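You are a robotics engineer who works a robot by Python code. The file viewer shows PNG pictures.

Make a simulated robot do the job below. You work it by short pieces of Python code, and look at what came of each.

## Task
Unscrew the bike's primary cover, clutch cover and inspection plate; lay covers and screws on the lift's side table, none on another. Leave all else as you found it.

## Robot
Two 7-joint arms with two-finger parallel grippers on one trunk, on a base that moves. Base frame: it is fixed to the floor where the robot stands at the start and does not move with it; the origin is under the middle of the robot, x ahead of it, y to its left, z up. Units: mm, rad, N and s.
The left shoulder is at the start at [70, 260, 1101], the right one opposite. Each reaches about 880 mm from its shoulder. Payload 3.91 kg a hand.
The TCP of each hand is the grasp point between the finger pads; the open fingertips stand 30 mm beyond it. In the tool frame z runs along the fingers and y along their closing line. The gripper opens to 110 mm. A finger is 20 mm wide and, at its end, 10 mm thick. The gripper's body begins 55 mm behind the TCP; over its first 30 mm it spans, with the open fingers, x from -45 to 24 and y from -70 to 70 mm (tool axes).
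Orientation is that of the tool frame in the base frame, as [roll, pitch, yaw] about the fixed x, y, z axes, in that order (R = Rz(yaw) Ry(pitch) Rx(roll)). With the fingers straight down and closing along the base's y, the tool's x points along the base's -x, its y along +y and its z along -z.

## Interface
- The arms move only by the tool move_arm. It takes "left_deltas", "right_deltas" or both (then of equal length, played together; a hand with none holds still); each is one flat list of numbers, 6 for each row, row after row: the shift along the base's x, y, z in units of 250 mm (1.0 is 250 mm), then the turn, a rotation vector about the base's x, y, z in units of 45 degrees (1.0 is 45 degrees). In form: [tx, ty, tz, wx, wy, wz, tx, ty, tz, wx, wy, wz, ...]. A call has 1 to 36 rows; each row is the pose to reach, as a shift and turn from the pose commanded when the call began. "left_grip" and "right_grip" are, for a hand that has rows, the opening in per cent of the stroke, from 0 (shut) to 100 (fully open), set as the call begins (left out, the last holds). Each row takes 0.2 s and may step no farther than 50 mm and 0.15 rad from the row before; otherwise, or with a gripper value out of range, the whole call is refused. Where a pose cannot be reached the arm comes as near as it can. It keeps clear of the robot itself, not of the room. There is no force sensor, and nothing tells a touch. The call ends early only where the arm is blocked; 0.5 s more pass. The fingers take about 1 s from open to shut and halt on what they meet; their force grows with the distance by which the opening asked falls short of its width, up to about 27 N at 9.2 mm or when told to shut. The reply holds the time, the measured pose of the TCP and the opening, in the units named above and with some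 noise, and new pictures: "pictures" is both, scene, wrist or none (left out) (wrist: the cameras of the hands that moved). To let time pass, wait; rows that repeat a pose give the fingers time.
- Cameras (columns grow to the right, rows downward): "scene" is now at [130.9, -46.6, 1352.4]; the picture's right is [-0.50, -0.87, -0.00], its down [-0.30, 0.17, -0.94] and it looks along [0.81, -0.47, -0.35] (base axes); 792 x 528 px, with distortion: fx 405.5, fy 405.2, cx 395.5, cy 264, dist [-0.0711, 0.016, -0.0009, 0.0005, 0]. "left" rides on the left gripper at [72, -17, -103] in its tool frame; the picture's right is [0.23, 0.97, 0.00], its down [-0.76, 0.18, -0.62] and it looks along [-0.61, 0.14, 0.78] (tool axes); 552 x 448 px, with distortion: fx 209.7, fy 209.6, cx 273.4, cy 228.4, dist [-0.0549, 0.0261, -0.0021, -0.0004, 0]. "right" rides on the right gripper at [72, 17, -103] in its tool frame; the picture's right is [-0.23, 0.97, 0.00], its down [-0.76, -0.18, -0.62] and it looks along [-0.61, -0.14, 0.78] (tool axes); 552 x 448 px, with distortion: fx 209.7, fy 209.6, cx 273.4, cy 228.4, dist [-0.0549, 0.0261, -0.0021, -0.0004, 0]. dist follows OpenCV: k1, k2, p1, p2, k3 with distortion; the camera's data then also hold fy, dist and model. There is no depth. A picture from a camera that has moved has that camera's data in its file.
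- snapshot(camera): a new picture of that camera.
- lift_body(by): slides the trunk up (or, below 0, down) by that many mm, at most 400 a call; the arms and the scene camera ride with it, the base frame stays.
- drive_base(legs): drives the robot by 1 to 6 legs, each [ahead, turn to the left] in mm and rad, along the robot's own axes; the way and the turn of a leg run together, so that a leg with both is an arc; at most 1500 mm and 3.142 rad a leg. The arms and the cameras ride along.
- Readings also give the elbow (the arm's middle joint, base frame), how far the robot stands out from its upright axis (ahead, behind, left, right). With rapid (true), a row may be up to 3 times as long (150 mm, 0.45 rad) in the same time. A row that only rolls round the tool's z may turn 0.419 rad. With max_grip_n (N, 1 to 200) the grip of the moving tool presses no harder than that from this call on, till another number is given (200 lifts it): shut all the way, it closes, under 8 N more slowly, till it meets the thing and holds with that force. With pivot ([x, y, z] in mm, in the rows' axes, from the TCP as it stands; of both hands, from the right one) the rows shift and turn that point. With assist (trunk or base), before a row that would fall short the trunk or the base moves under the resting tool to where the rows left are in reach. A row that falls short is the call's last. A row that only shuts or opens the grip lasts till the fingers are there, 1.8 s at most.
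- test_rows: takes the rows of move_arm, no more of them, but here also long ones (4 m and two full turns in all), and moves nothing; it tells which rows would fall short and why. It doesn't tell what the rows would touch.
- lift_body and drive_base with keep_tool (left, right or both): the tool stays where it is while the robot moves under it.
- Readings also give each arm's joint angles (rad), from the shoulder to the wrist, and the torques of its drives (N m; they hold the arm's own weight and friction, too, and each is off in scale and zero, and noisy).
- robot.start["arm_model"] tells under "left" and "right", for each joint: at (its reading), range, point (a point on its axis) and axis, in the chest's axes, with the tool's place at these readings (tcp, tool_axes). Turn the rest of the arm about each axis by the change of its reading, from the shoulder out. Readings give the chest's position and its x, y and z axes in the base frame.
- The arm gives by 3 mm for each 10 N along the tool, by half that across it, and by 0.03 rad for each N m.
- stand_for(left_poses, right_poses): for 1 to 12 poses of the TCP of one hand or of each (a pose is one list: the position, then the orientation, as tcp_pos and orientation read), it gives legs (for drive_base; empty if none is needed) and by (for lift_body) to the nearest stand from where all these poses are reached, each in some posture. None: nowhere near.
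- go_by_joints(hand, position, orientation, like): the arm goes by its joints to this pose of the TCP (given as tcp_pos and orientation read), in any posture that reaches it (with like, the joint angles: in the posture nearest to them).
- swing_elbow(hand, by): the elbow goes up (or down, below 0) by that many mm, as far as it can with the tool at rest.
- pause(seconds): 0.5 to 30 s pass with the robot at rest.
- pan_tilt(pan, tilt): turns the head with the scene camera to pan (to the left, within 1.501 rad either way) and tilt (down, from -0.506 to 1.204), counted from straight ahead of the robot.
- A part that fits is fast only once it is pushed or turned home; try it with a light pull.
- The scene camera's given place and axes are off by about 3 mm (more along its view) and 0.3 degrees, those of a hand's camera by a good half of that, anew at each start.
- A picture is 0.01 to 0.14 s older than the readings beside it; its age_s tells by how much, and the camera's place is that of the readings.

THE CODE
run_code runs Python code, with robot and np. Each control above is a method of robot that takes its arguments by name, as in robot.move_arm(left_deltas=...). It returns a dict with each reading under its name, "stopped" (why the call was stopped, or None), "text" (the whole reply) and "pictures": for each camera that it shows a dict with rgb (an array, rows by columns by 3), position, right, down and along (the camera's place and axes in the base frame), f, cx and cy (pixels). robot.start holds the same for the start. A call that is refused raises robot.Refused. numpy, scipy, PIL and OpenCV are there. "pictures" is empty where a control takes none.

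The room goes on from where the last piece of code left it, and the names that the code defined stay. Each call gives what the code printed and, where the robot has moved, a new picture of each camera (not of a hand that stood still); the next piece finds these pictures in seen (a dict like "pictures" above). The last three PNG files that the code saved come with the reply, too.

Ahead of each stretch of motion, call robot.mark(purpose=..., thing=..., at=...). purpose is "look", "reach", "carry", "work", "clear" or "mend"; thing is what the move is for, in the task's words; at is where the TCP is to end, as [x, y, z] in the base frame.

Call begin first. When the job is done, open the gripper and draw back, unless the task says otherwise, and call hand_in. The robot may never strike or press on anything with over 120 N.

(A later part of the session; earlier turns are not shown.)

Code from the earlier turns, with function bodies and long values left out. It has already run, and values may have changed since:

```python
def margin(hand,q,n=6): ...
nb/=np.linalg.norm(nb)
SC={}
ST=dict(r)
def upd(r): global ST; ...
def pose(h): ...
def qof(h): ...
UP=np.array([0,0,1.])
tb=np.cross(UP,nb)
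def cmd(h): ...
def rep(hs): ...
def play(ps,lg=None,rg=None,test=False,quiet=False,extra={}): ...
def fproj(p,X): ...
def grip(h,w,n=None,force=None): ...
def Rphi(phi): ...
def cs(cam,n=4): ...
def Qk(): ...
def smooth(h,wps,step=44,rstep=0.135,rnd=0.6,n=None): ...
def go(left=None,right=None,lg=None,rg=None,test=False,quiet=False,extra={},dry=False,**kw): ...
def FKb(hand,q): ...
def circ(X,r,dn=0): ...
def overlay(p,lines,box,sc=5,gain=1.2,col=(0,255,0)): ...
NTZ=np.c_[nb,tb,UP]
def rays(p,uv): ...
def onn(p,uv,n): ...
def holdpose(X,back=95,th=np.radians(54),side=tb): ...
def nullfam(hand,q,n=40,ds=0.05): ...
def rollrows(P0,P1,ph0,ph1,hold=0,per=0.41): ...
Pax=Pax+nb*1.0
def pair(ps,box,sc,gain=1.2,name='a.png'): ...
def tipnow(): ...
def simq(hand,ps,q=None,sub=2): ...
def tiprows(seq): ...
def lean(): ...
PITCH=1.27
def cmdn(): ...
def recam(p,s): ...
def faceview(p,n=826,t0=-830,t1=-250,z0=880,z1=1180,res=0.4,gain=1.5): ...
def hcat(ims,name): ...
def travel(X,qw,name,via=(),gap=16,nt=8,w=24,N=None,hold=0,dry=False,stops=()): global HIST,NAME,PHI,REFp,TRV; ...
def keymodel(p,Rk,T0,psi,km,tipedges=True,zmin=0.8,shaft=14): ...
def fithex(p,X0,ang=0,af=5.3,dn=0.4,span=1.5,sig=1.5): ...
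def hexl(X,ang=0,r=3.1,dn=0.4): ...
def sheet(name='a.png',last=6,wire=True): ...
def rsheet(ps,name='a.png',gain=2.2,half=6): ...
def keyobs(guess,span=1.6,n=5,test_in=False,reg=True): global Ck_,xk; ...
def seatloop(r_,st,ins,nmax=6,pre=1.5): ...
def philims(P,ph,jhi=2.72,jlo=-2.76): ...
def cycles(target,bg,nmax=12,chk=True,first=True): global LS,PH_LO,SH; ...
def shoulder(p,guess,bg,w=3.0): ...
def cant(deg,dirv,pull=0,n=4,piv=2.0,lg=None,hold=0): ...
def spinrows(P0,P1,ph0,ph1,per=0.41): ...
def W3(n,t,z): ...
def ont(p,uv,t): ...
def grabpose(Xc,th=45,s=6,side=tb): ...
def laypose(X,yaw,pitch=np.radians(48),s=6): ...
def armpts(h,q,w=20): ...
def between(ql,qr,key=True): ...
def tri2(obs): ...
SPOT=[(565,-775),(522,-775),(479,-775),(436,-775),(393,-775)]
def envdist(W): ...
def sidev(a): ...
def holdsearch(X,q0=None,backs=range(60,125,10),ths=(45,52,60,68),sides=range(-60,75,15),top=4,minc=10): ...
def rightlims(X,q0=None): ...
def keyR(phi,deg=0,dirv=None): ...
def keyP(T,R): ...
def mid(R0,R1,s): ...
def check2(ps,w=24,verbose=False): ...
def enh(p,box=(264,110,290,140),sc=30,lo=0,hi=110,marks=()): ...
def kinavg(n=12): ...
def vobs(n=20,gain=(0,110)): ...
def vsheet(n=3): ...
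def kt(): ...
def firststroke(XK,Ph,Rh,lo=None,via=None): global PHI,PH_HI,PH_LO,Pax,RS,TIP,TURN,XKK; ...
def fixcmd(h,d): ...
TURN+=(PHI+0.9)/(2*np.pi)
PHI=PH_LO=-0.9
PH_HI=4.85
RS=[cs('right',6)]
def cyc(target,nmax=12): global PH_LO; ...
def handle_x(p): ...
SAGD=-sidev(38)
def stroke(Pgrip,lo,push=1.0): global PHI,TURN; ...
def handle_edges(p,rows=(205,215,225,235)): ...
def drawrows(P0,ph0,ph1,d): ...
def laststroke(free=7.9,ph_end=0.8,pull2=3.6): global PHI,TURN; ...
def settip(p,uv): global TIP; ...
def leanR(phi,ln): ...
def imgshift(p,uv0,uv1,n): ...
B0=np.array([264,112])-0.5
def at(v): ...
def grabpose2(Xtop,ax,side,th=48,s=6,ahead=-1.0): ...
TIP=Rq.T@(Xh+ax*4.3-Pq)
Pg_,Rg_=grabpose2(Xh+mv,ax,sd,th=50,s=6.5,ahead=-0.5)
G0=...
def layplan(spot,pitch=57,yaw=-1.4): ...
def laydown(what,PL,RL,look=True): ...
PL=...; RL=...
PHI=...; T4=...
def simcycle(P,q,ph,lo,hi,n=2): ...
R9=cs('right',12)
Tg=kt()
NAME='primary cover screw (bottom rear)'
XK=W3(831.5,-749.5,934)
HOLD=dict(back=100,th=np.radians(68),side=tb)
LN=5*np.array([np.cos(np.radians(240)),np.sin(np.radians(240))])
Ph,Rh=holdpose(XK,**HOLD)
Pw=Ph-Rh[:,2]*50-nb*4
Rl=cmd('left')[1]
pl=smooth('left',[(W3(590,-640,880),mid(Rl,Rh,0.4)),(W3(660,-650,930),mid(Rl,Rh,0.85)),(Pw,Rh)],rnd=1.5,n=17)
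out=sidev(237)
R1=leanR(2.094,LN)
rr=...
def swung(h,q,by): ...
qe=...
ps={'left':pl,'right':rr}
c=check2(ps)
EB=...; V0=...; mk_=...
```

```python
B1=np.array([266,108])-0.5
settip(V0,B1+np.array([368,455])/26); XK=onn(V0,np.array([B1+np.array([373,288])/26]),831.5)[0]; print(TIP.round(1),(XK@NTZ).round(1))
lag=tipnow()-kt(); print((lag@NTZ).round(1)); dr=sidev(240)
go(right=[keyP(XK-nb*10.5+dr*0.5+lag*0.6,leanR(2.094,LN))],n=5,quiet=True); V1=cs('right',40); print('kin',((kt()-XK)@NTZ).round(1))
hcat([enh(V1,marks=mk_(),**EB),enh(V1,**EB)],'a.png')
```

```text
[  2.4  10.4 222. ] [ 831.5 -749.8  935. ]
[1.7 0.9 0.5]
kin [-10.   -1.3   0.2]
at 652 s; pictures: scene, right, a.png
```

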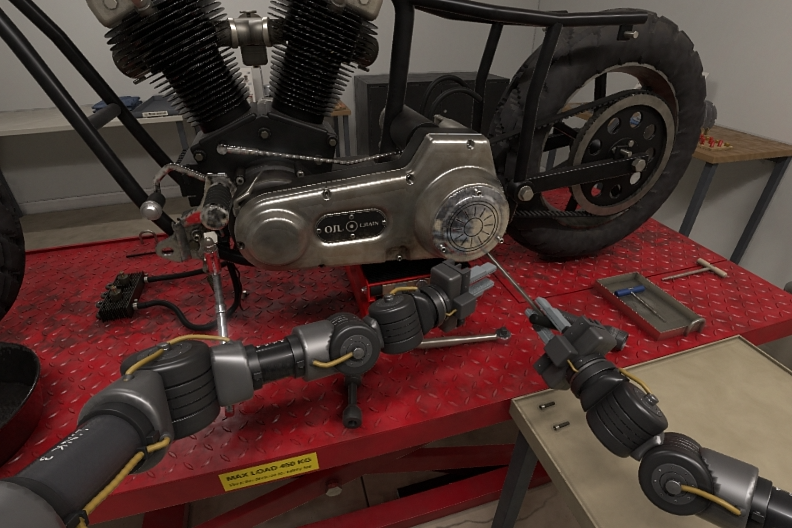

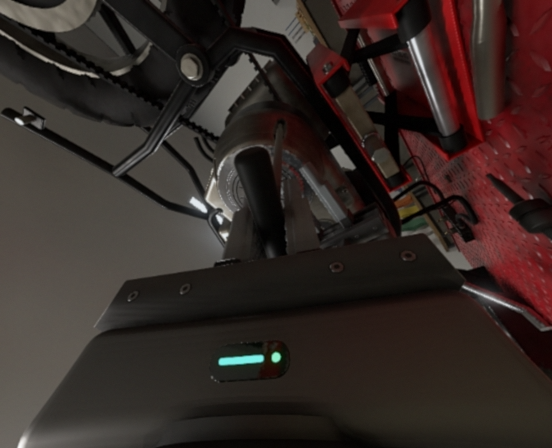

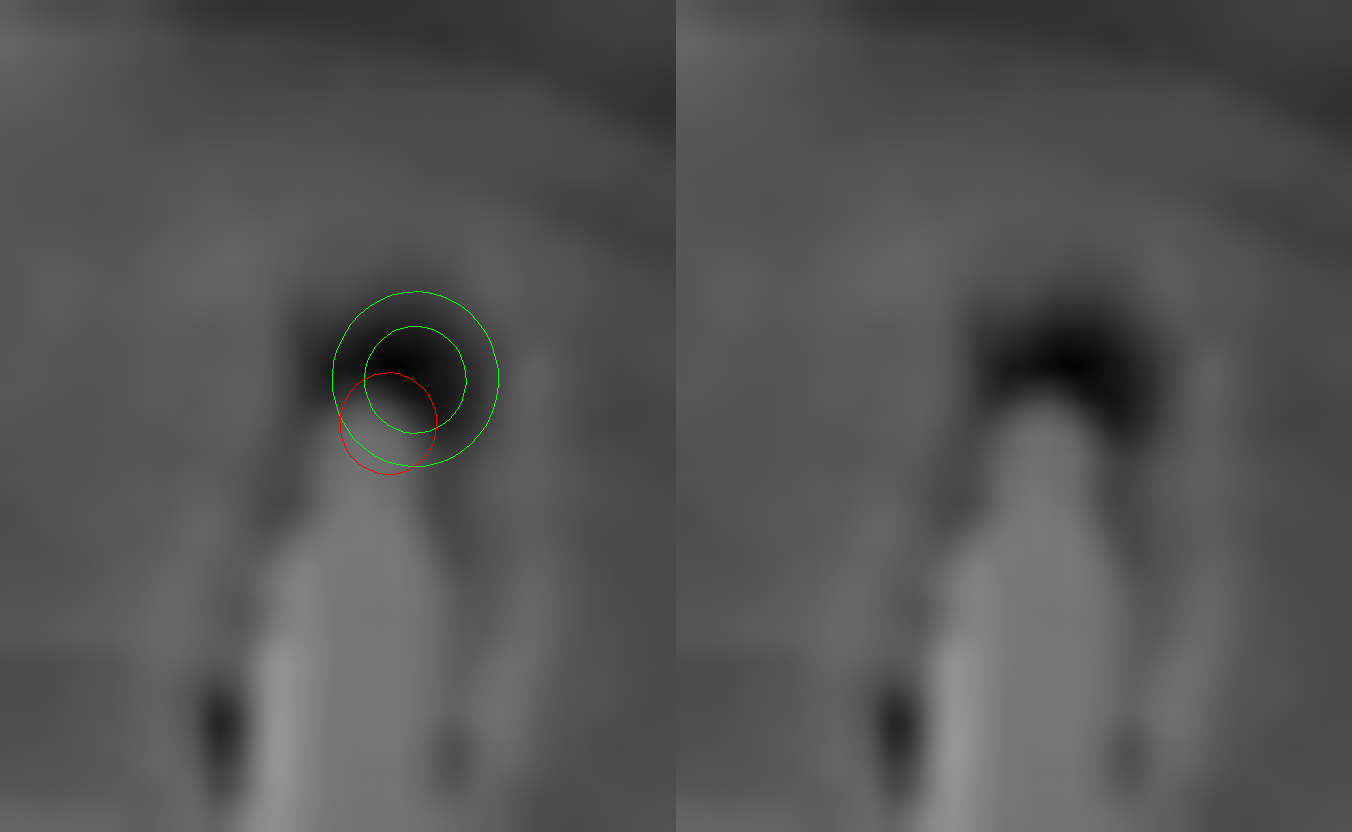

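```python
def landimg(p,B,tip,tgt,adv,sc=26):
    settip(p,B+np.array(tip)/sc); d=imgshift(p,B+np.array(tip)/sc,B+np.array(tgt)/sc,kt()@nb); r_=rays(p,np.array([B+np.array(tgt)/sc]))[0]; r_=r_/(r_@nb)
    tiprows([((d+r_*adv*s)@NTZ,0) for s in(0.45,0.8,1)])
VH=[]
def vobs(n=30):
    p=cs('right',n); k=(kt()-XK)@NTZ; print('kin',k.round(1),'cmd',((tipnow()-XK)@NTZ).round(1)); b=EB['box']
    VH.append(enh(p,box=(b[0]+3,b[1]+6,b[2]-3,b[3]-4),sc=26,hi=EB['hi'])); return p,k
landimg(V1,B1,(370,450),(393,402),11.0); p,k=vobs()
dd=dr@NTZ; tiprows([(dd*1.2+[0.9,0,0],0),(dd*3.0+[1.2,0,0],0)]); p,k=vobs(); vsheet()
```

```text
kin [-0.9  0.8  2.8] cmd [1.3 1.8 1.6]
kin [-0.6  0.9  2.7] cmd [ 2.5  0.3 -1. ]
at 653 s; pictures: scene, right, a.png
```

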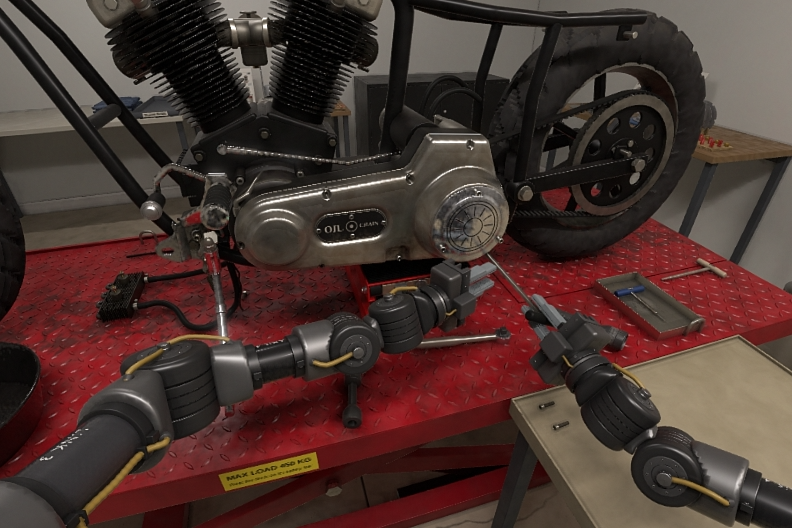

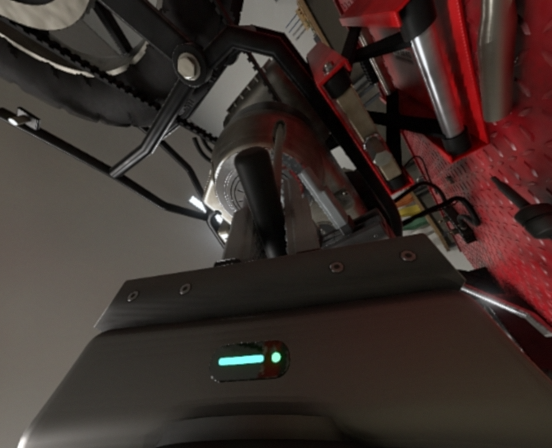

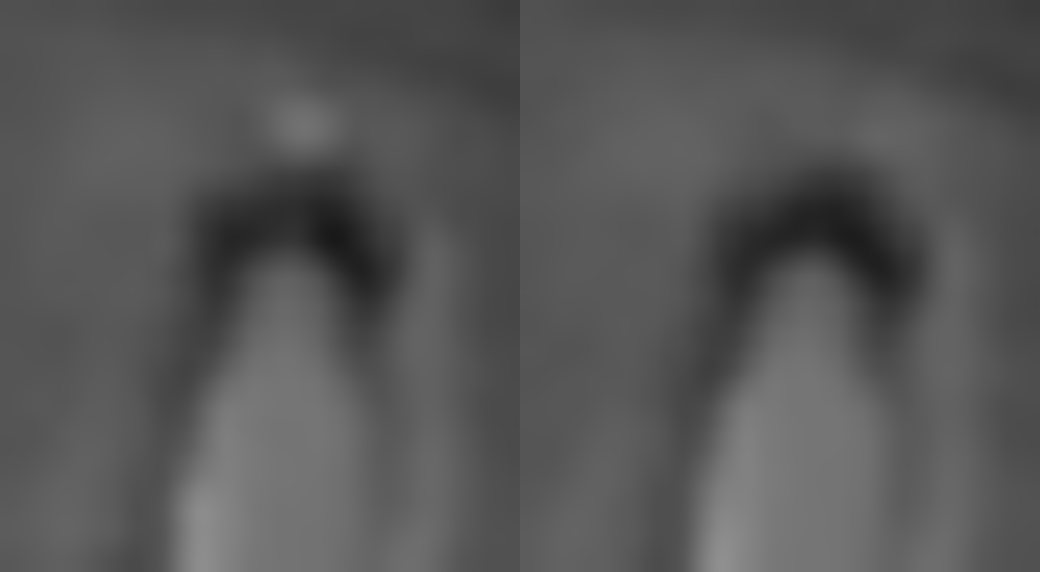

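```python
tiprows([([-1.2,0,-0.6],0)]); p,k=vobs(); vsheet()
```

```text
kin [-0.5  0.5  0.1] cmd [ 1.3  0.3 -1.6]
at 654 s; pictures: scene, a.png
```

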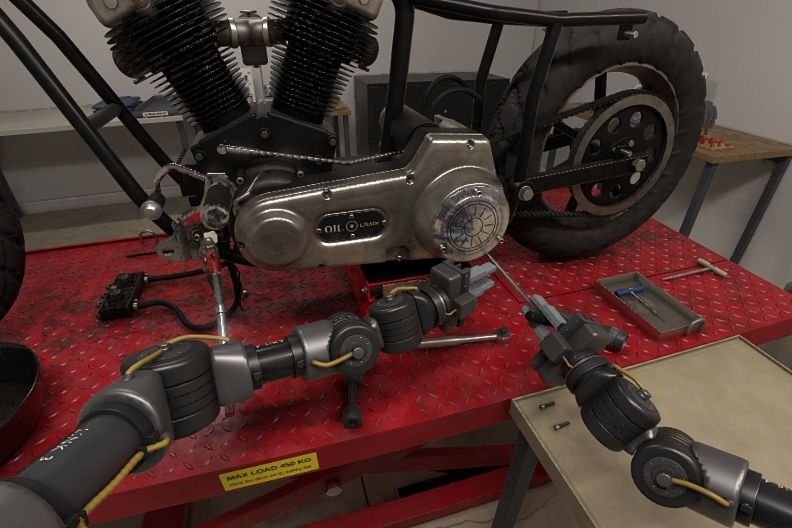

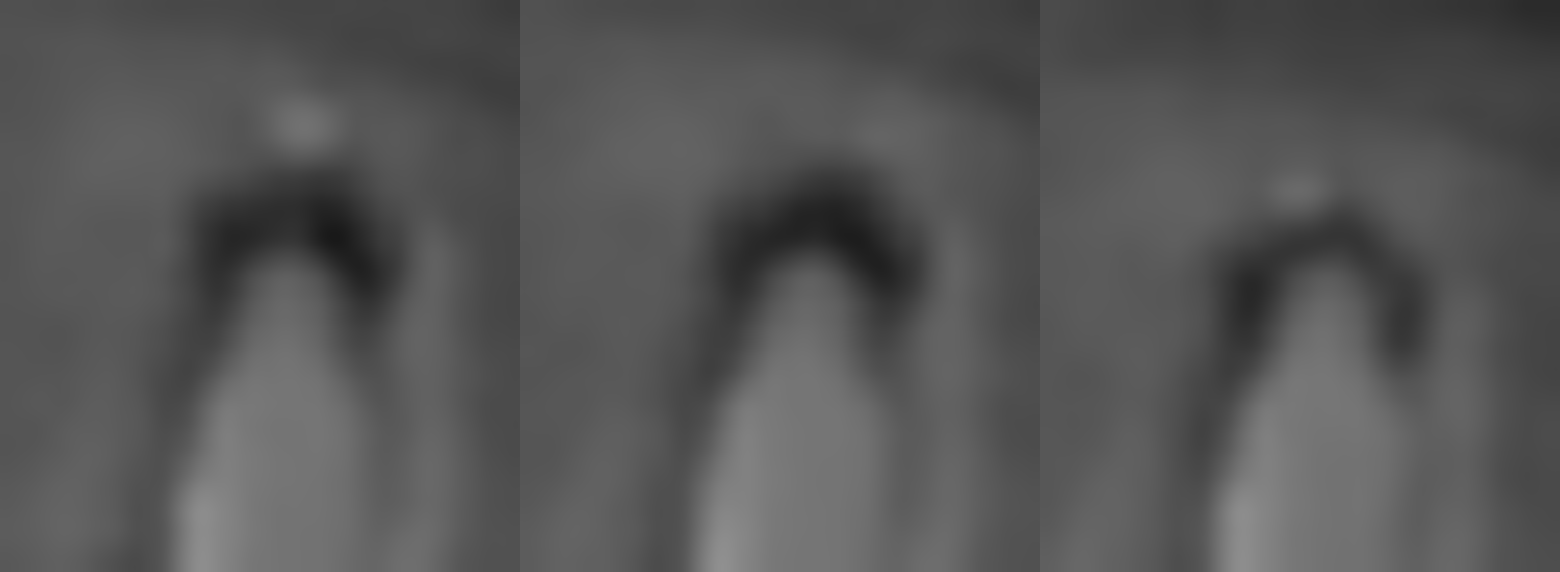

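```python
tiprows([(dd*0.9+[0.5,0,0],0),(dd*0.9+[2.6,0,0],0)]); p,k=vobs()
if k[0]>1.0: tiprows([([2.8,0.4,0.8],0)]); p,k=vobs()
vsheet()
```

```text
kin [ 2.4 -0.  -0.5] cmd [ 3.9 -0.2 -2.4]
kin [ 4.1 -1.4 -2.5] cmd [ 6.7  0.2 -1.6]
at 655 s; pictures: scene, right, a.png
```

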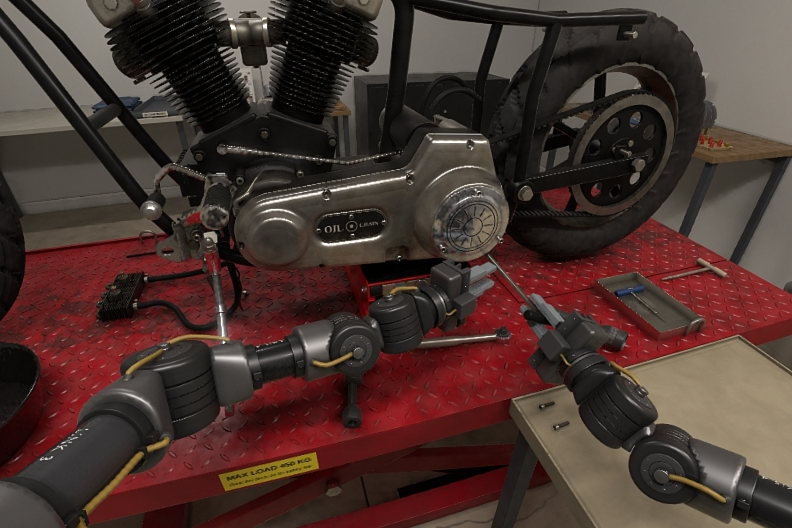

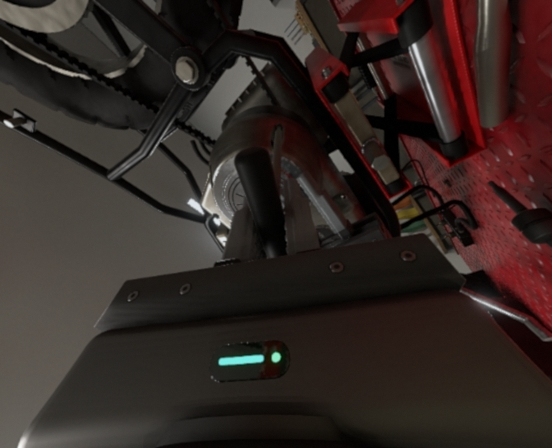

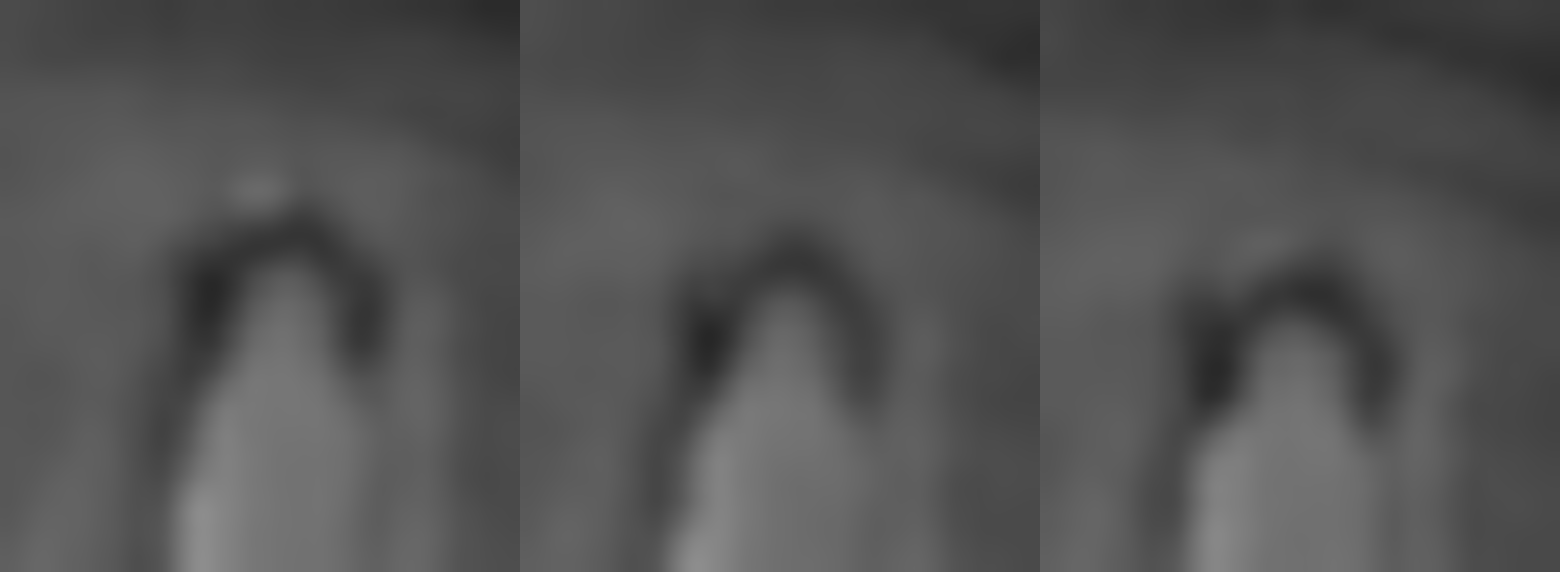

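```python
fixcmd('left',[1.9,-0.3,-0.2])
def firststroke(XK,Ph,Rh,lo,hi,via=None,minel=825):
    global PHI,TIP,PH_HI,PH_LO,Pax,TURN,XKK,RS
    XKK=XK; Pax=XK+nb*(4.3+2.0-222); PH_LO,PH_HI=lo,hi
    rr=smooth('right',[(Pax,Rphi(PHI-0.25))],n=3)+rollrows(Pax,Pax,PHI-0.25,PH_LO)
    pl=[cmd('left')]*2+smooth('left',(via or [])+[(Ph,Rh)],n=len(rr)-2); ps={'left':pl,'right':rr}; c=check2(ps)
    s=simcycle(Pax,simq('right',rr)[-1],lo,lo,hi); print(s)
    if c[1]<1 or c[2]<6 or c[6]<0.05 or c[5]<0.05 or s['elbow'][2]<minel or s['mg']<0.1: print('NOT MOVED'); return False
    if 'short' in play(ps,test=True)['text']: return False
    robot.mark(purpose='work',thing='unscrew '+NAME,at=[float(v) for v in Pax-nb*10])
    r=play(ps,lg=24,quiet=True); TURN=(PHI-PH_LO-0.16)/(2*np.pi); PHI=PH_LO; TIP=np.array([0,0,222.]); RS=[cs('right',6)]
    if r['stopped']: return False
    grip('left',0,force=4); return 7<ST['left_gripper_width']<10
EX=0; SAG=0
def stroke(Pgrip,lo,push=1.0):
    global PHI,TURN,EX
    hi=min(PH_HI,PHI+2*np.pi-0.25); off=Rphi(PHI)[:,0]*EX+SAGD*SAG; EX=0
    off=Rphi(hi)[:,0]*(off@Rphi(hi)[:,0])+Rphi(hi)[:,1]*(off@Rphi(hi)[:,1])*0.5
    P0=cmd('right')[0]; P0=P0+nb*((Pgrip-P0)@nb)
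    r=play({'right':[(P0,Rphi(PHI))]*3+rollrows(P0,P0,PHI,hi-0.14)+[(Pgrip+off,Rphi(hi))]},rg=110,quiet=True); old=PHI; PHI=hi
    if r['stopped']: return False
    ez=ST['right_elbow'][2]; j=qof('right')[6]; P1=Pgrip+nb*push
    r=play({'right':[(Pgrip+off,Rphi(PHI))]*4+[(P1,Rphi(PHI-0.14))]+rollrows(P1,P1,PHI-0.14,lo)},rg=0,quiet=True); PHI=lo; TURN+=1+(old-lo)/(2*np.pi)
    print('t',ST['time'],'turns',round(TURN,2),'elbow',round(ez),round(ST['right_elbow'][2]),'w',ST['right_gripper_width'],ST['left_gripper_width'],'j7',j,qof('right')[6],'mg',round(margin('right',qof('right')),2),'lag',((cmd('right')[0]-pose('right')[0])@NTZ).round(1),end=' ')
    return not r['stopped']
ok=firststroke(XK,Ph+UP*0.6,Rh,-0.9,4.85)
if ok:
    EX=2.5; ok=cyc(TURN+3); print(ok,TURN,[handle_edges(p)[2,0].round(1) for p in RS]); pair([RS[0]]+RS[-2:],(225,120,310,240),5,gain=2)
```

```text
rows 10 {'arms': 34.0, 'key-hand': 3.0, 'left-env': 14.0, 'forearm': 69.0, 'tip-env': -22.0, 'mgL': 0.58, 'mgR': 0.35, 'elbowR': 940.0} qL [ 1.18  0.18 -1.38  1.08  0.15 -0.13 -0.39] qR [ 1.53  0.52 -2.21  1.72  0.75 -0.68 -2.63]
{'elbow': array([ 141., -840.,  848.]), 'mg': 0.35, 'j7': (np.float64(-2.63), np.float64(2.46))}
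every row is in reach
left t 659.2 pos [ 795.9 -666.6  935.7] err [-1.2  1.3  1.1] rot err [-0.001  0.003 -0.002] w 8.2 q [ 1.18  0.18 -1.38  1.08  0.14 -0.13 -0.39]
t 668.4 turns 1.45 elbow 848 1070 w 16.3 8.3 j7 2.478 -2.642 mg 0.35 lag [4.1 0.1 1.4] 
t 677.9 turns 2.45 elbow 854 1069 w 16.0 8.3 j7 2.48 -2.644 mg 0.34 lag [4.3 0.7 1.8] 
t 686.9 turns 3.45 elbow 861 1075 w 16.1 8.3 j7 2.499 -2.637 mg 0.32 lag [3.8 0.3 2. ] 
True 3.451045108722431 [np.float32(256.4), np.float32(256.5), np.float32(256.5), np.float32(256.4)]
at 687 s; pictures: scene, right, left, a.png
```

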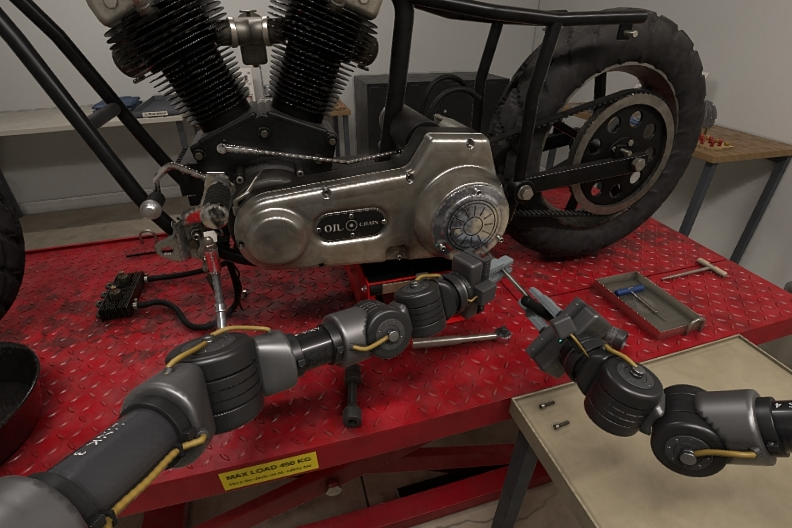

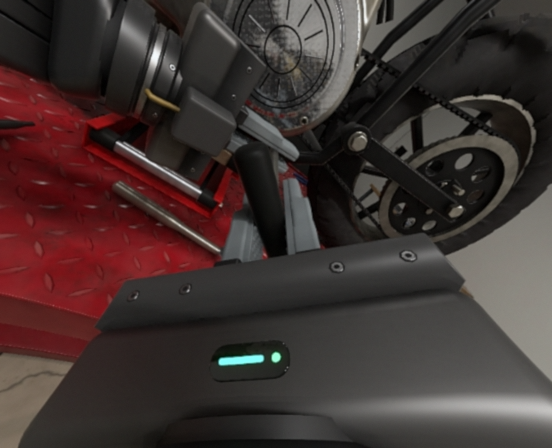

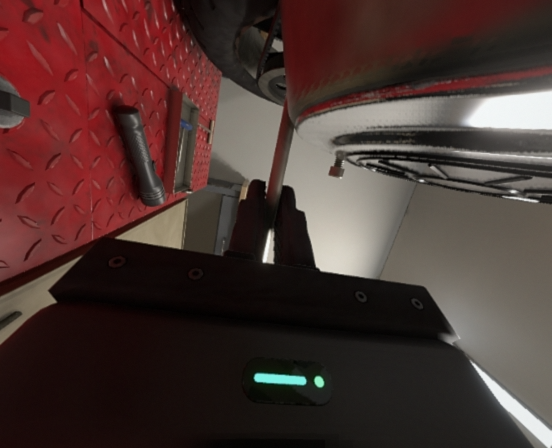

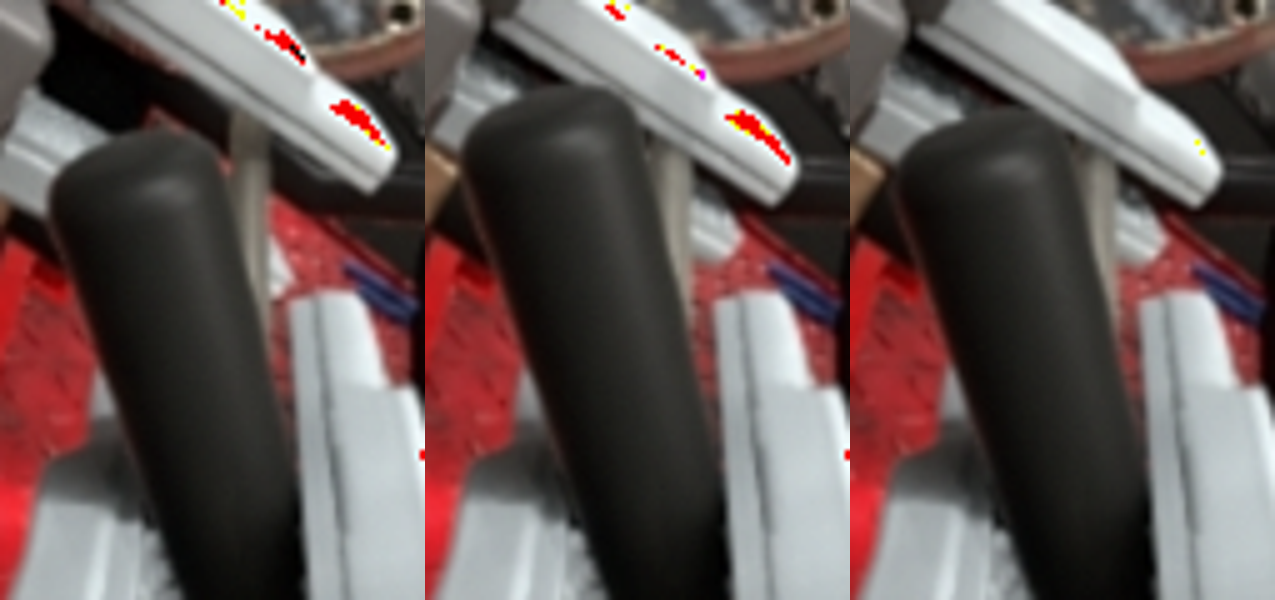

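```python
def laststroke(free=7.9,ph_end=2.1,net=10,pre=3.0):
    global PHI,TURN
    t_end=TURN+1+(PHI-PH_LO)/(2*np.pi); lo=min(PH_LO+(t_end-free)*2*np.pi,PH_HI-0.5)
    if not stroke(Pax-nb*(1.0+TURN*PITCH),lo): return False
    P0=cmd('right')[0]; d=min(0.88*np.ceil((lo-PH_LO)/0.41),net+pre); rr=drawrows(P0,lo,PH_LO,d); P1=rr[-1][0]; d2=net+pre-d
    rr+=[(P1,Rphi(PH_LO+0.4))]+drawrows(P1,PH_LO+0.4,ph_end,d2)
    robot.mark(purpose='work',thing='draw the loose '+NAME+' out on the key',at=[float(v) for v in P0-nb*65])
    r=play({'right':rr},quiet=True); PHI=ph_end; print('drawn cmd',d,d2,'tip',((kt()-XKK)@NTZ).round(1)); return not r['stopped']
ok=cyc(TURN+4); print(ok,TURN,[handle_edges(p)[2,0].round(1) for p in RS])
if ok and abs(handle_edges(RS[-1])[2,0]-256.4)<1.0 and laststroke():
    Pl,Rl=cmd('left'); play({'left':[(Pl,Rl)]+[(Pl-Rl[:,2]*d-nb*d*0.1,Rl) for d in(8,26,42)]},lg=24,quiet=True); V5=cs('right',40)
    EB=dict(box=(264,112,290,144),sc=26,hi=110); XK=XKK; hcat([enh(V5,marks=[(circ(XK-nb*20,4.75),(0,255,0)),(circ(kt(),2.7),(255,0,0))],**EB),enh(V5,**EB)],'a.png')
```

```text
t 696.5 turns 4.45 elbow 860 1074 w 16.4 8.2 j7 2.515 -2.635 mg 0.31 lag [ 3.1 -0.3  0.1] 
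t 706.0 turns 5.45 elbow 860 1068 w 15.9 8.3 j7 2.515 -2.665 mg 0.37 lag [ 2.8 -0.1 -0.2] 
t 715.3 turns 6.45 elbow 854 1067 w 16.0 8.2 j7 2.494 -2.672 mg 0.37 lag [ 4.4 -0.1  1. ] 
t 724.7 turns 7.45 elbow 859 1068 w 16.2 8.1 j7 2.505 -2.681 mg 0.36 lag [ 3.4 -0.   1.2] 
True 7.451045108722431 [np.float32(256.4), np.float32(256.5), np.float32(256.5), np.float32(256.4), np.float32(256.5), np.float32(256.3), np.float32(256.5), np.float32(256.4)]
t 732.5 turns 7.9 elbow 864 943 w 16.1 8.3 j7 2.519 0.449 mg 0.72 lag [ 2.  -1.  -0.6] drawn cmd 7.92 5.08 tip [-16.3  -1.3   2. ]
at 738 s; pictures: scene, right, left, a.png
```

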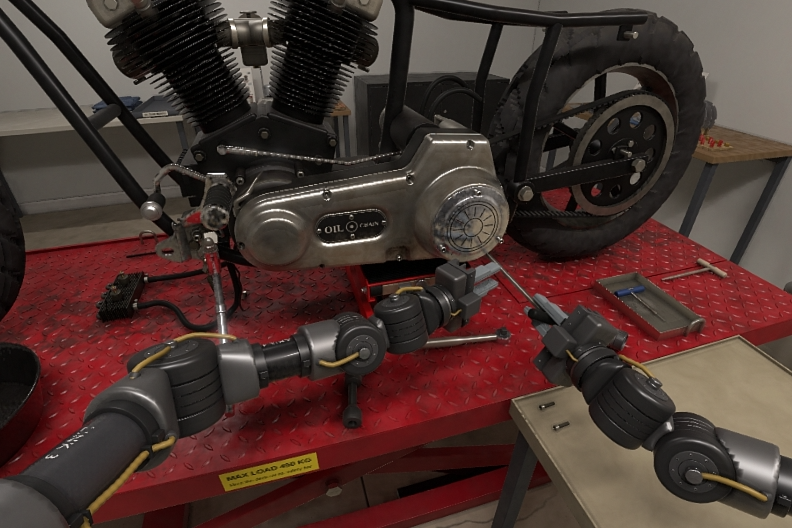

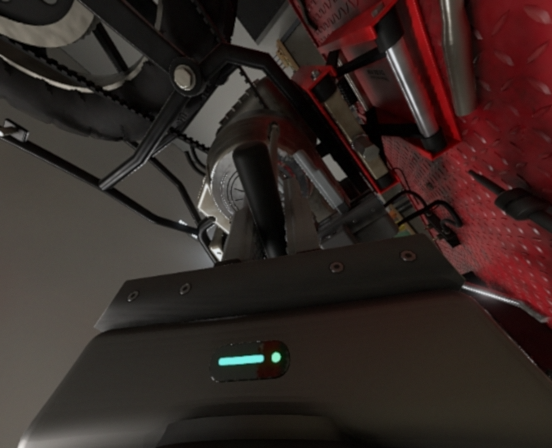

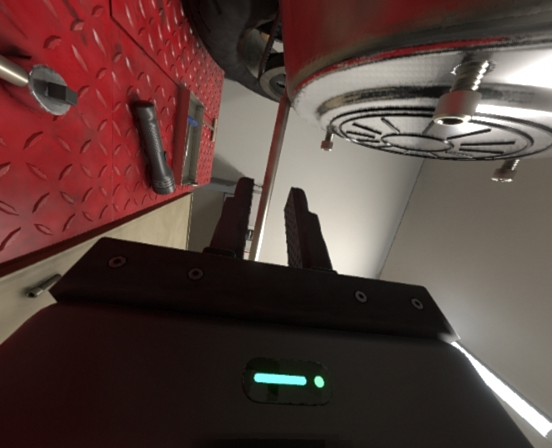

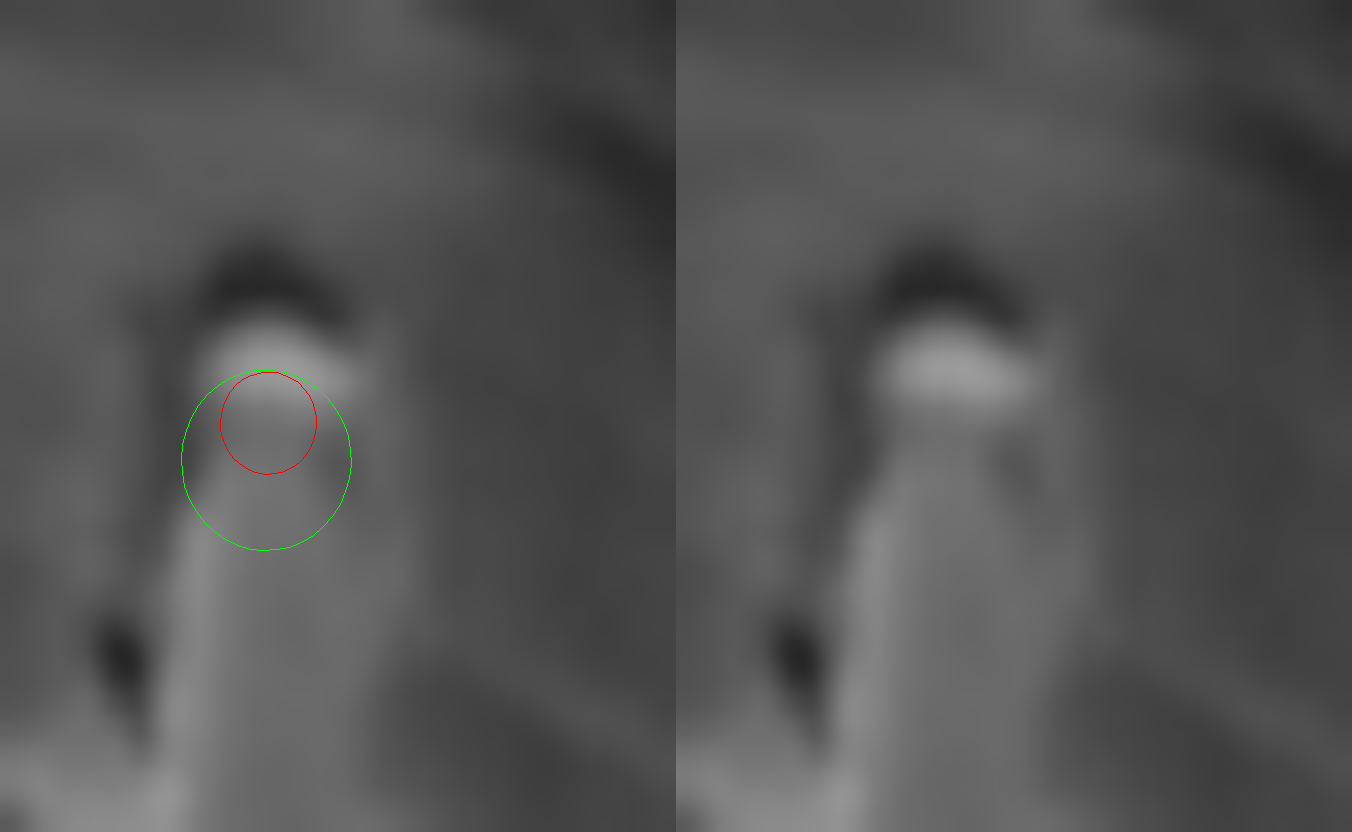

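```python
settip(V5,B0+np.array([274,434])/26); k0=(kt()-XK)@NTZ; c0=(tipnow()-XK)@NTZ; l0=lean(); print(TIP.round(1),'kin',k0.round(1),'cmd',c0.round(1),l0)
def hangout(steps,ln):
    c0=(tipnow()-XK)@NTZ; l0=lean()
    rr=[keyP(XK+NTZ@(c0+np.array(v,float)),leanR(PHI,l0+(np.array(ln)-l0)*s)) for v,s in steps]
    c=check2({'right':rr})
    if c[0]<15 or c[7]<830 or c[6]<0.05: return False
    return not play({'right':rr},quiet=True)['stopped']
st=[((0,0,0),0.15),((0,0,-0.1),0.45),((0,0,-0.3),0.8),((-0.6,0,-0.4),1),((-2,0,-0.4),1),((-4.5,0,-0.4),1),((-8,0,-0.4),1),((-13,-0.2,-0.4),1),((-20,-0.5,-0.7),1),((-29,-1,-1.3),1),((-40,-2,-2.5),1),((-52,-3,-3.5),1),((-63,-3,-4),1),((-71,-3,-4),1),((-74,-3,-4),1)]
if hangout(st,(-1.5,-9)):
    V14=cs('right',15); L5=cs('left',6); print('kin',((kt()-XK)@NTZ).round(1))
    hcat([enh(V14,**EB),overlay(L5,[],(205,90,305,220),6,gain=1.6)],'a.png')
```

```text
[ -0.6   0.2 222. ] kin [-16.5  -0.2  -0.7] cmd [-16.2   0.6   0.2] [-0.2 -0. ]
rows 15 {'arms': 65.0, 'key-hand': 12.0, 'left-env': 37.0, 'forearm': 108.0, 'tip-env': -13.0, 'mgL': 0.71, 'mgR': 0.61, 'elbowR': 920.0} qL [ 1.15  0.3  -1.41  1.31  0.18 -0.24 -0.41] qR [ 0.92  0.74 -1.61  1.9   0.8  -0.34 -0.2 ]
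kin [-93.   -3.1  -3.3]
at 741 s; pictures: scene, right, a.png
```

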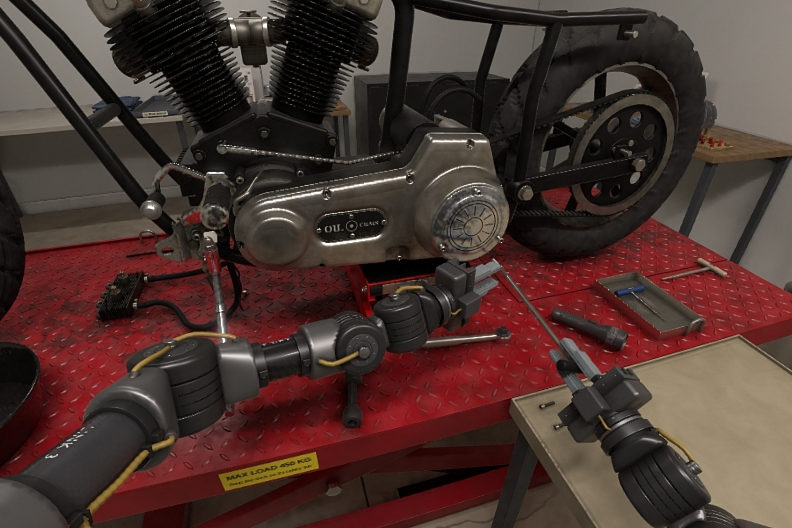

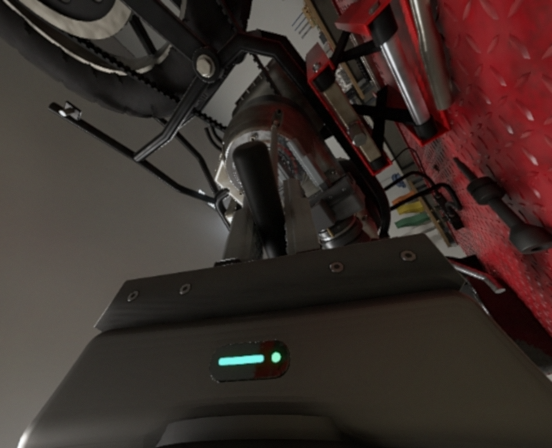

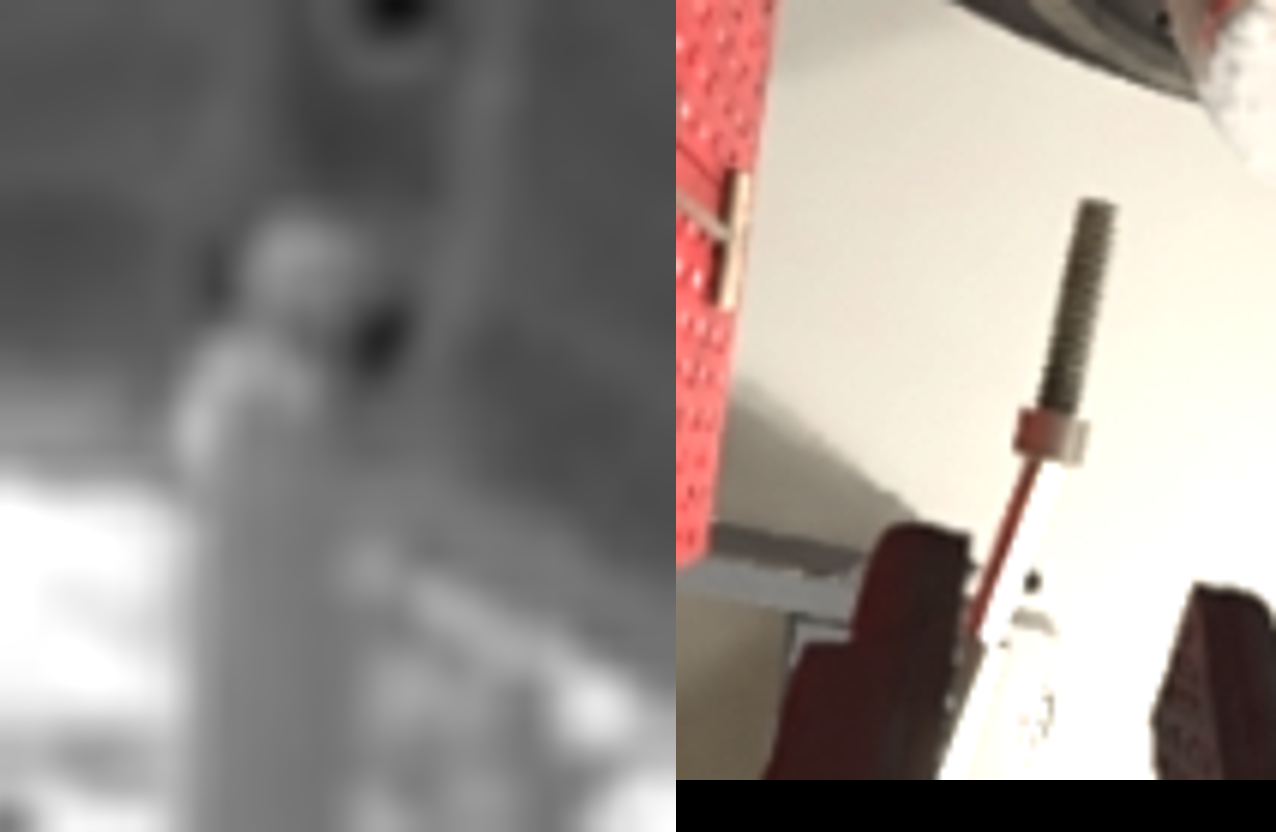

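```python
def grabit(Lp,uvL,Vp,uvR,sd,ax,th=50):
    global TIP,Pg_,Rg_,G0
    Xh,e=tri2([(Lp,np.array(uvL)-0.5),(Vp,np.array(uvR))]); print(((Xh-XK)@NTZ).round(1),e)
    dL=rays(Lp,np.array([uvL])-0.5)[0]; C=np.array(Lp['position']); Xh=C+dL*((Xh-C)@dL)/(dL@dL); ax=ax/np.linalg.norm(ax)
    Pq,Rq=pose('right'); TIP=Rq.T@(Xh+ax*4.3-Pq)
    Pg_,Rg_=grabpose2(Xh,ax,sd,th=th,s=6.5,ahead=-0.5)
    ps=go(left=[(Pg_-Rg_[:,2]*22-nb*2,Rg_),(Pg_,Rg_)],n=5,dry=True); c=check2(ps)
    if c[1]>3 and c[2]>4 and c[5]>0.05:
        robot.mark(purpose='reach',thing=NAME+' on the key',at=[float(v) for v in Pg_])
        play(ps,quiet=True); G0=cs('left',5); overlay(G0,[],(210,120,330,240),7,gain=1.3).save('a.png'); return True
    print('NOT MOVED'); return False
grabit(L5,(266.7,166.7),V14,B0+np.array([262,435])/26,tb,nb+UP*0.03)
```

```text
[-97.8  -5.4  -5.7] [array([-0.4, -0.3]), array([-0.2,  0.2])]
rows 5 {'arms': 80.0, 'key-hand': 4.0, 'left-env': 22.0, 'forearm': 113.0, 'tip-env': 29.0, 'mgL': 0.51, 'mgR': 0.6, 'elbowR': 918.0} qL [ 1.12  0.11 -1.42  1.17  0.42 -0.54 -0.56] qR [ 0.92  0.75 -1.61  1.91  0.81 -0.36 -0.21]
at 743 s; pictures: scene, left, a.png
```

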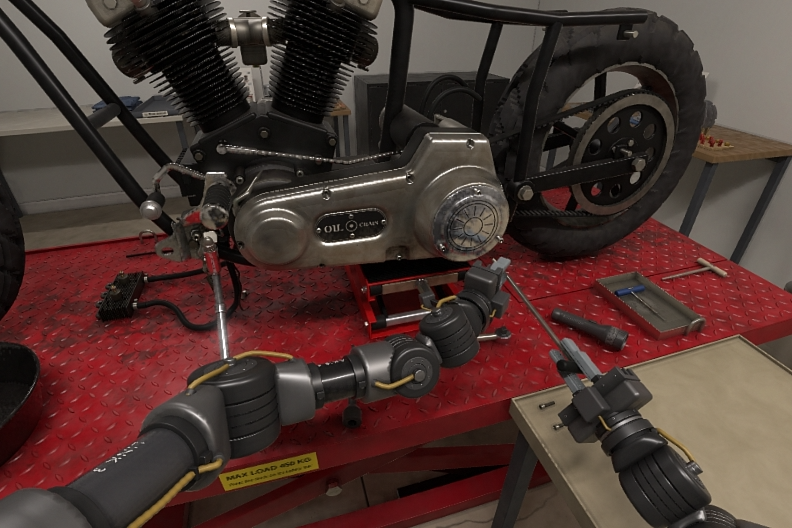

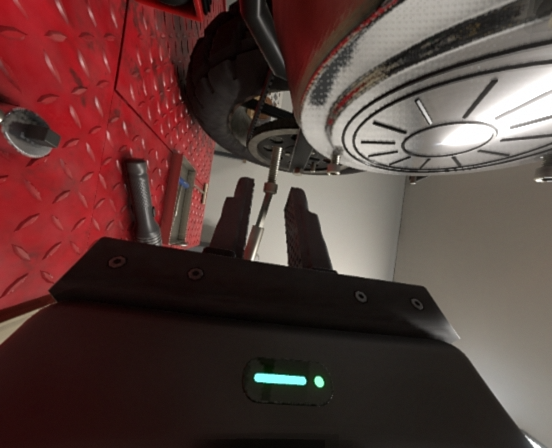

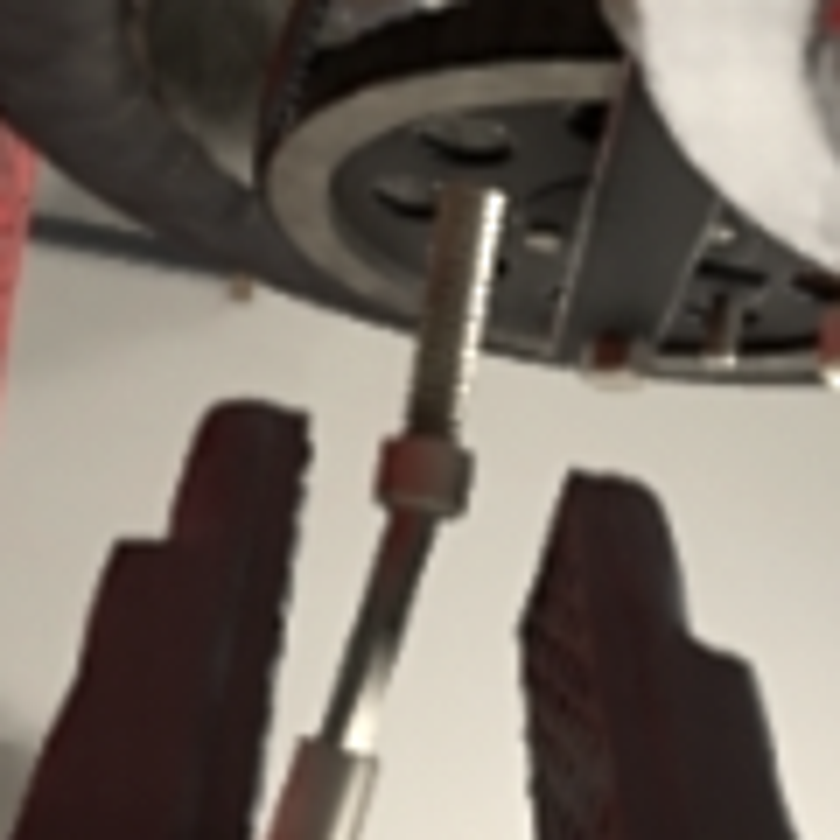

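```python
def totable(spot,wr,wl,nr=12,hold=2,pitch=60):
    global PL,RL,T4
    Pr,Rr=cmd('right'); Pl,Rl=cmd('left'); PL,RL=layplan(spot,pitch=pitch); ka=Rr@Qk()[:,2]
    rr=[(Pr-ka*6,Rr)]+smooth('right',[(Pr-ka*30-tb*4,Rr)]+wr,n=nr,rnd=0.4)
    pl=[(Pl,Rl)]*hold+smooth('left',[(p,mid(Rl,RL,s)) for p,s in wl]+[(PL+UP*55+tb*10,RL),(PL+UP*7,RL)],rnd=1.2)+[(PL+UP*2,RL),(PL,RL)]
    N=max(len(pl),len(rr)); rr+=[rr[-1]]*(N-len(rr)); pl=[pl[0]]*(N-len(pl))+pl; ps={'left':pl,'right':rr}
    c=check2(ps,w=10); c2=check2({h:v[3:-3] for h,v in ps.items()},w=10)
    return ps,c2
def runtable(ps):
    if 'short' in play(ps,test=True)['text']: return False
    robot.mark(purpose='carry',thing=NAME+' to the side table',at=[float(v) for v in PL])
    r=play(ps,quiet=True)
    if r['stopped']: return False
    print('corner z',(pose('left')[0]+pose('left')[1]@[-10,0,30])[2].round(1),'w',ST['left_gripper_width']); laydown(NAME,PL,RL); return True
Pl,Rl=cmd('left'); play({'left':[(Pl+Rl[:,2]*2,Rl)]*5},lg=0,extra={'max_grip_n':200})
wr=[keyP(W3(695,-800,1030),leanR(1.7,(-2,-5))),keyP(W3(705,-750,1125),leanR(1.047,(-3,0)))]
ps,c=totable(SPOT[2],wr,[(W3(680,-655,930),0.1),(W3(610,-640,880),0.55)],hold=4)
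```

```text
left t 743.8 pos [ 786.4 -664.5  929.5] err [-1.2  0.9  0.3] rot err [ 0.004 -0.006 -0.005] w 8.5 q [ 1.11  0.11 -1.41  1.16  0.41 -0.52 -0.58]
rows 25 {'arms': 73.0, 'key-hand': -3.0, 'left-env': -7.0, 'forearm': 92.0, 'tip-env': 32.0, 'mgL': 0.15, 'mgR': 0.24, 'elbowR': 918.0} qL [ 1.53 -0.25 -2.02  1.1  -0.68 -0.05 -1.16] qR [ 1.68  0.99 -1.59  2.27 -0.11 -0.73 -0.39]
rows 19 {'arms': 73.0, 'key-hand': 32.0, 'left-env': 20.0, 'forearm': 92.0, 'tip-env': 52.0, 'mgL': 0.2, 'mgR': 0.24, 'elbowR': 965.0} qL [ 1.6  -0.2  -1.97  1.21 -0.72 -0.06 -1.11] qR [ 1.68  0.99 -1.59  2.27 -0.11 -0.73 -0.39]
at 744 s; pictures: scene, left
```

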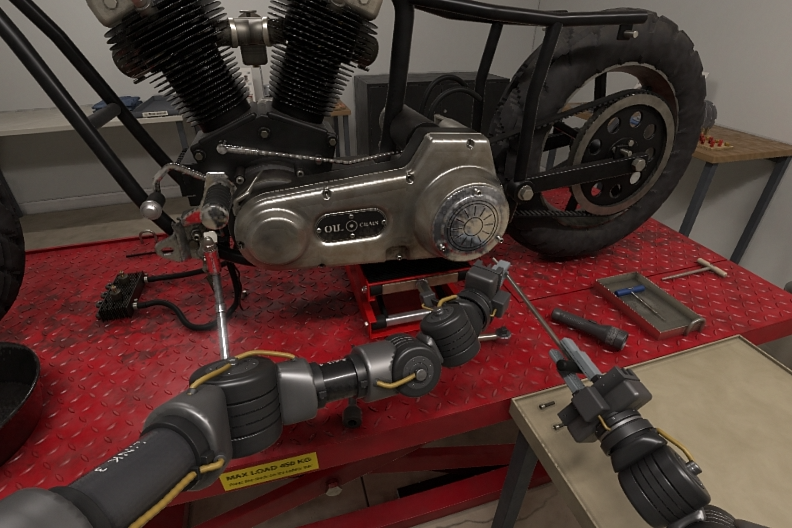

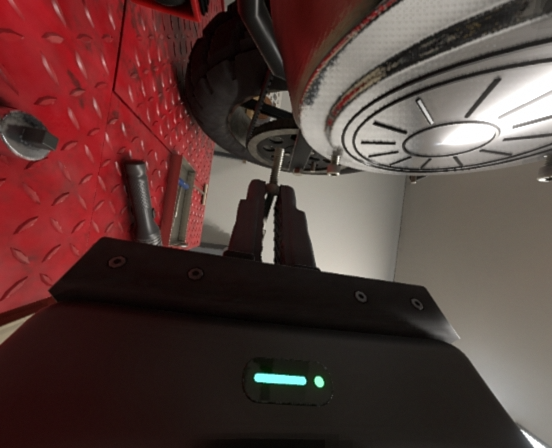

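```python
runtable(ps); PHI=np.pi/3
for k in('topcorner','botmid'):
    X=SC[k]+nb*2.3; print(k,holdsearch(X,backs=(62,68,75,85),ths=(52,60,66),sides=(-15,0,15),top=3))
    for by in(-50,0,40):
        q0=swung('right',qof('right'),by); P=X-nb*216; qe=simq('right',smooth('right',[(P,Rphi(PHI))]),q0)[-1]
        for lo,hi in((-0.9,4.85),(-0.3,5.45)): print('  ',by,lo,hi,simcycle(P,qe,PHI,lo,hi))
```

```text
every row is in reach
corner z 720.6 w 8.7
topcorner [(np.float64(16.9), 85, 66, 0, 21.8, np.float64(18.6), np.float64(0.87), 40), (np.float64(16.5), 85, 66, 15, 24.8, np.float64(18.6), np.float64(0.91), 42), (np.float64(16.5), 85, 66, -15, 20.8, np.float64(18.6), np.float64(0.9), 55)]
   -50 -0.9 4.85 {'elbow': array([ 255., -603.,  828.]), 'mg': -0.27, 'j7': (np.float64(-2.03), np.float64(1.25))}
   -50 -0.3 5.45 {'elbow': array([ 255., -602.,  828.]), 'mg': -0.49, 'j7': (np.float64(-1.68), np.float64(1.57))}
   0 -0.9 4.85 {'elbow': array([ 255., -593.,  828.]), 'mg': 0.0, 'j7': (np.float64(-1.69), np.float64(1.59))}
   0 -0.3 5.45 {'elbow': array([ 255., -594.,  828.]), 'mg': -0.22, 'j7': (np.float64(-1.37), np.float64(1.91))}
   40 -0.9 4.85 {'elbow': array([ 255., -638.,  831.]), 'mg': 0.05, 'j7': (np.float64(-1.4), np.float64(1.85))}
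   40 -0.3 5.45 {'elbow': array([ 255., -612.,  828.]), 'mg': -0.01, 'j7': (np.float64(-1.11), np.float64(2.16))}
botmid [(20.6, 68, 60, -15, 22.4, np.float64(24.0), np.float64(0.89), 76), (18.2, 68, 60, 0, 19.6, np.float64(24.0), np.float64(0.98), 91), (17.8, 68, 60, 15, 19.6, np.float64(24.0), np.float64(0.93), 80)]
   -50 -0.9 4.85 {'elbow': array([ 163., -585.,  763.]), 'mg': 0.11, 'j7': (np.float64(-3.17), np.float64(1.58))}
   -50 -0.3 5.45 {'elbow': array([ 163., -586.,  762.]), 'mg': -0.02, 'j7': (np.float64(-2.67), np.float64(2.07))}
   0 -0.9 4.85 {'elbow': array([ 167., -636.,  766.]), 'mg': 0.32, 'j7': (np.float64(-2.95), np.float64(1.78))}
   0 -0.3 5.45 {'elbow': array([ 164., -593.,  762.]), 'mg': 0.21, 'j7': (np.float64(-2.47), np.float64(2.27))}
   40 -0.9 4.85 {'elbow': array([ 176., -685.,  780.]), 'mg': 0.09, 'j7': (np.float64(-2.75), np.float64(1.92))}
   40 -0.3 5.45 {'elbow': array([ 169., -647.,  768.]), 'mg': 0.29, 'j7': (np.float64(-2.31), np.float64(2.41))}
at 752 s; pictures: scene, right, left, a.png
```

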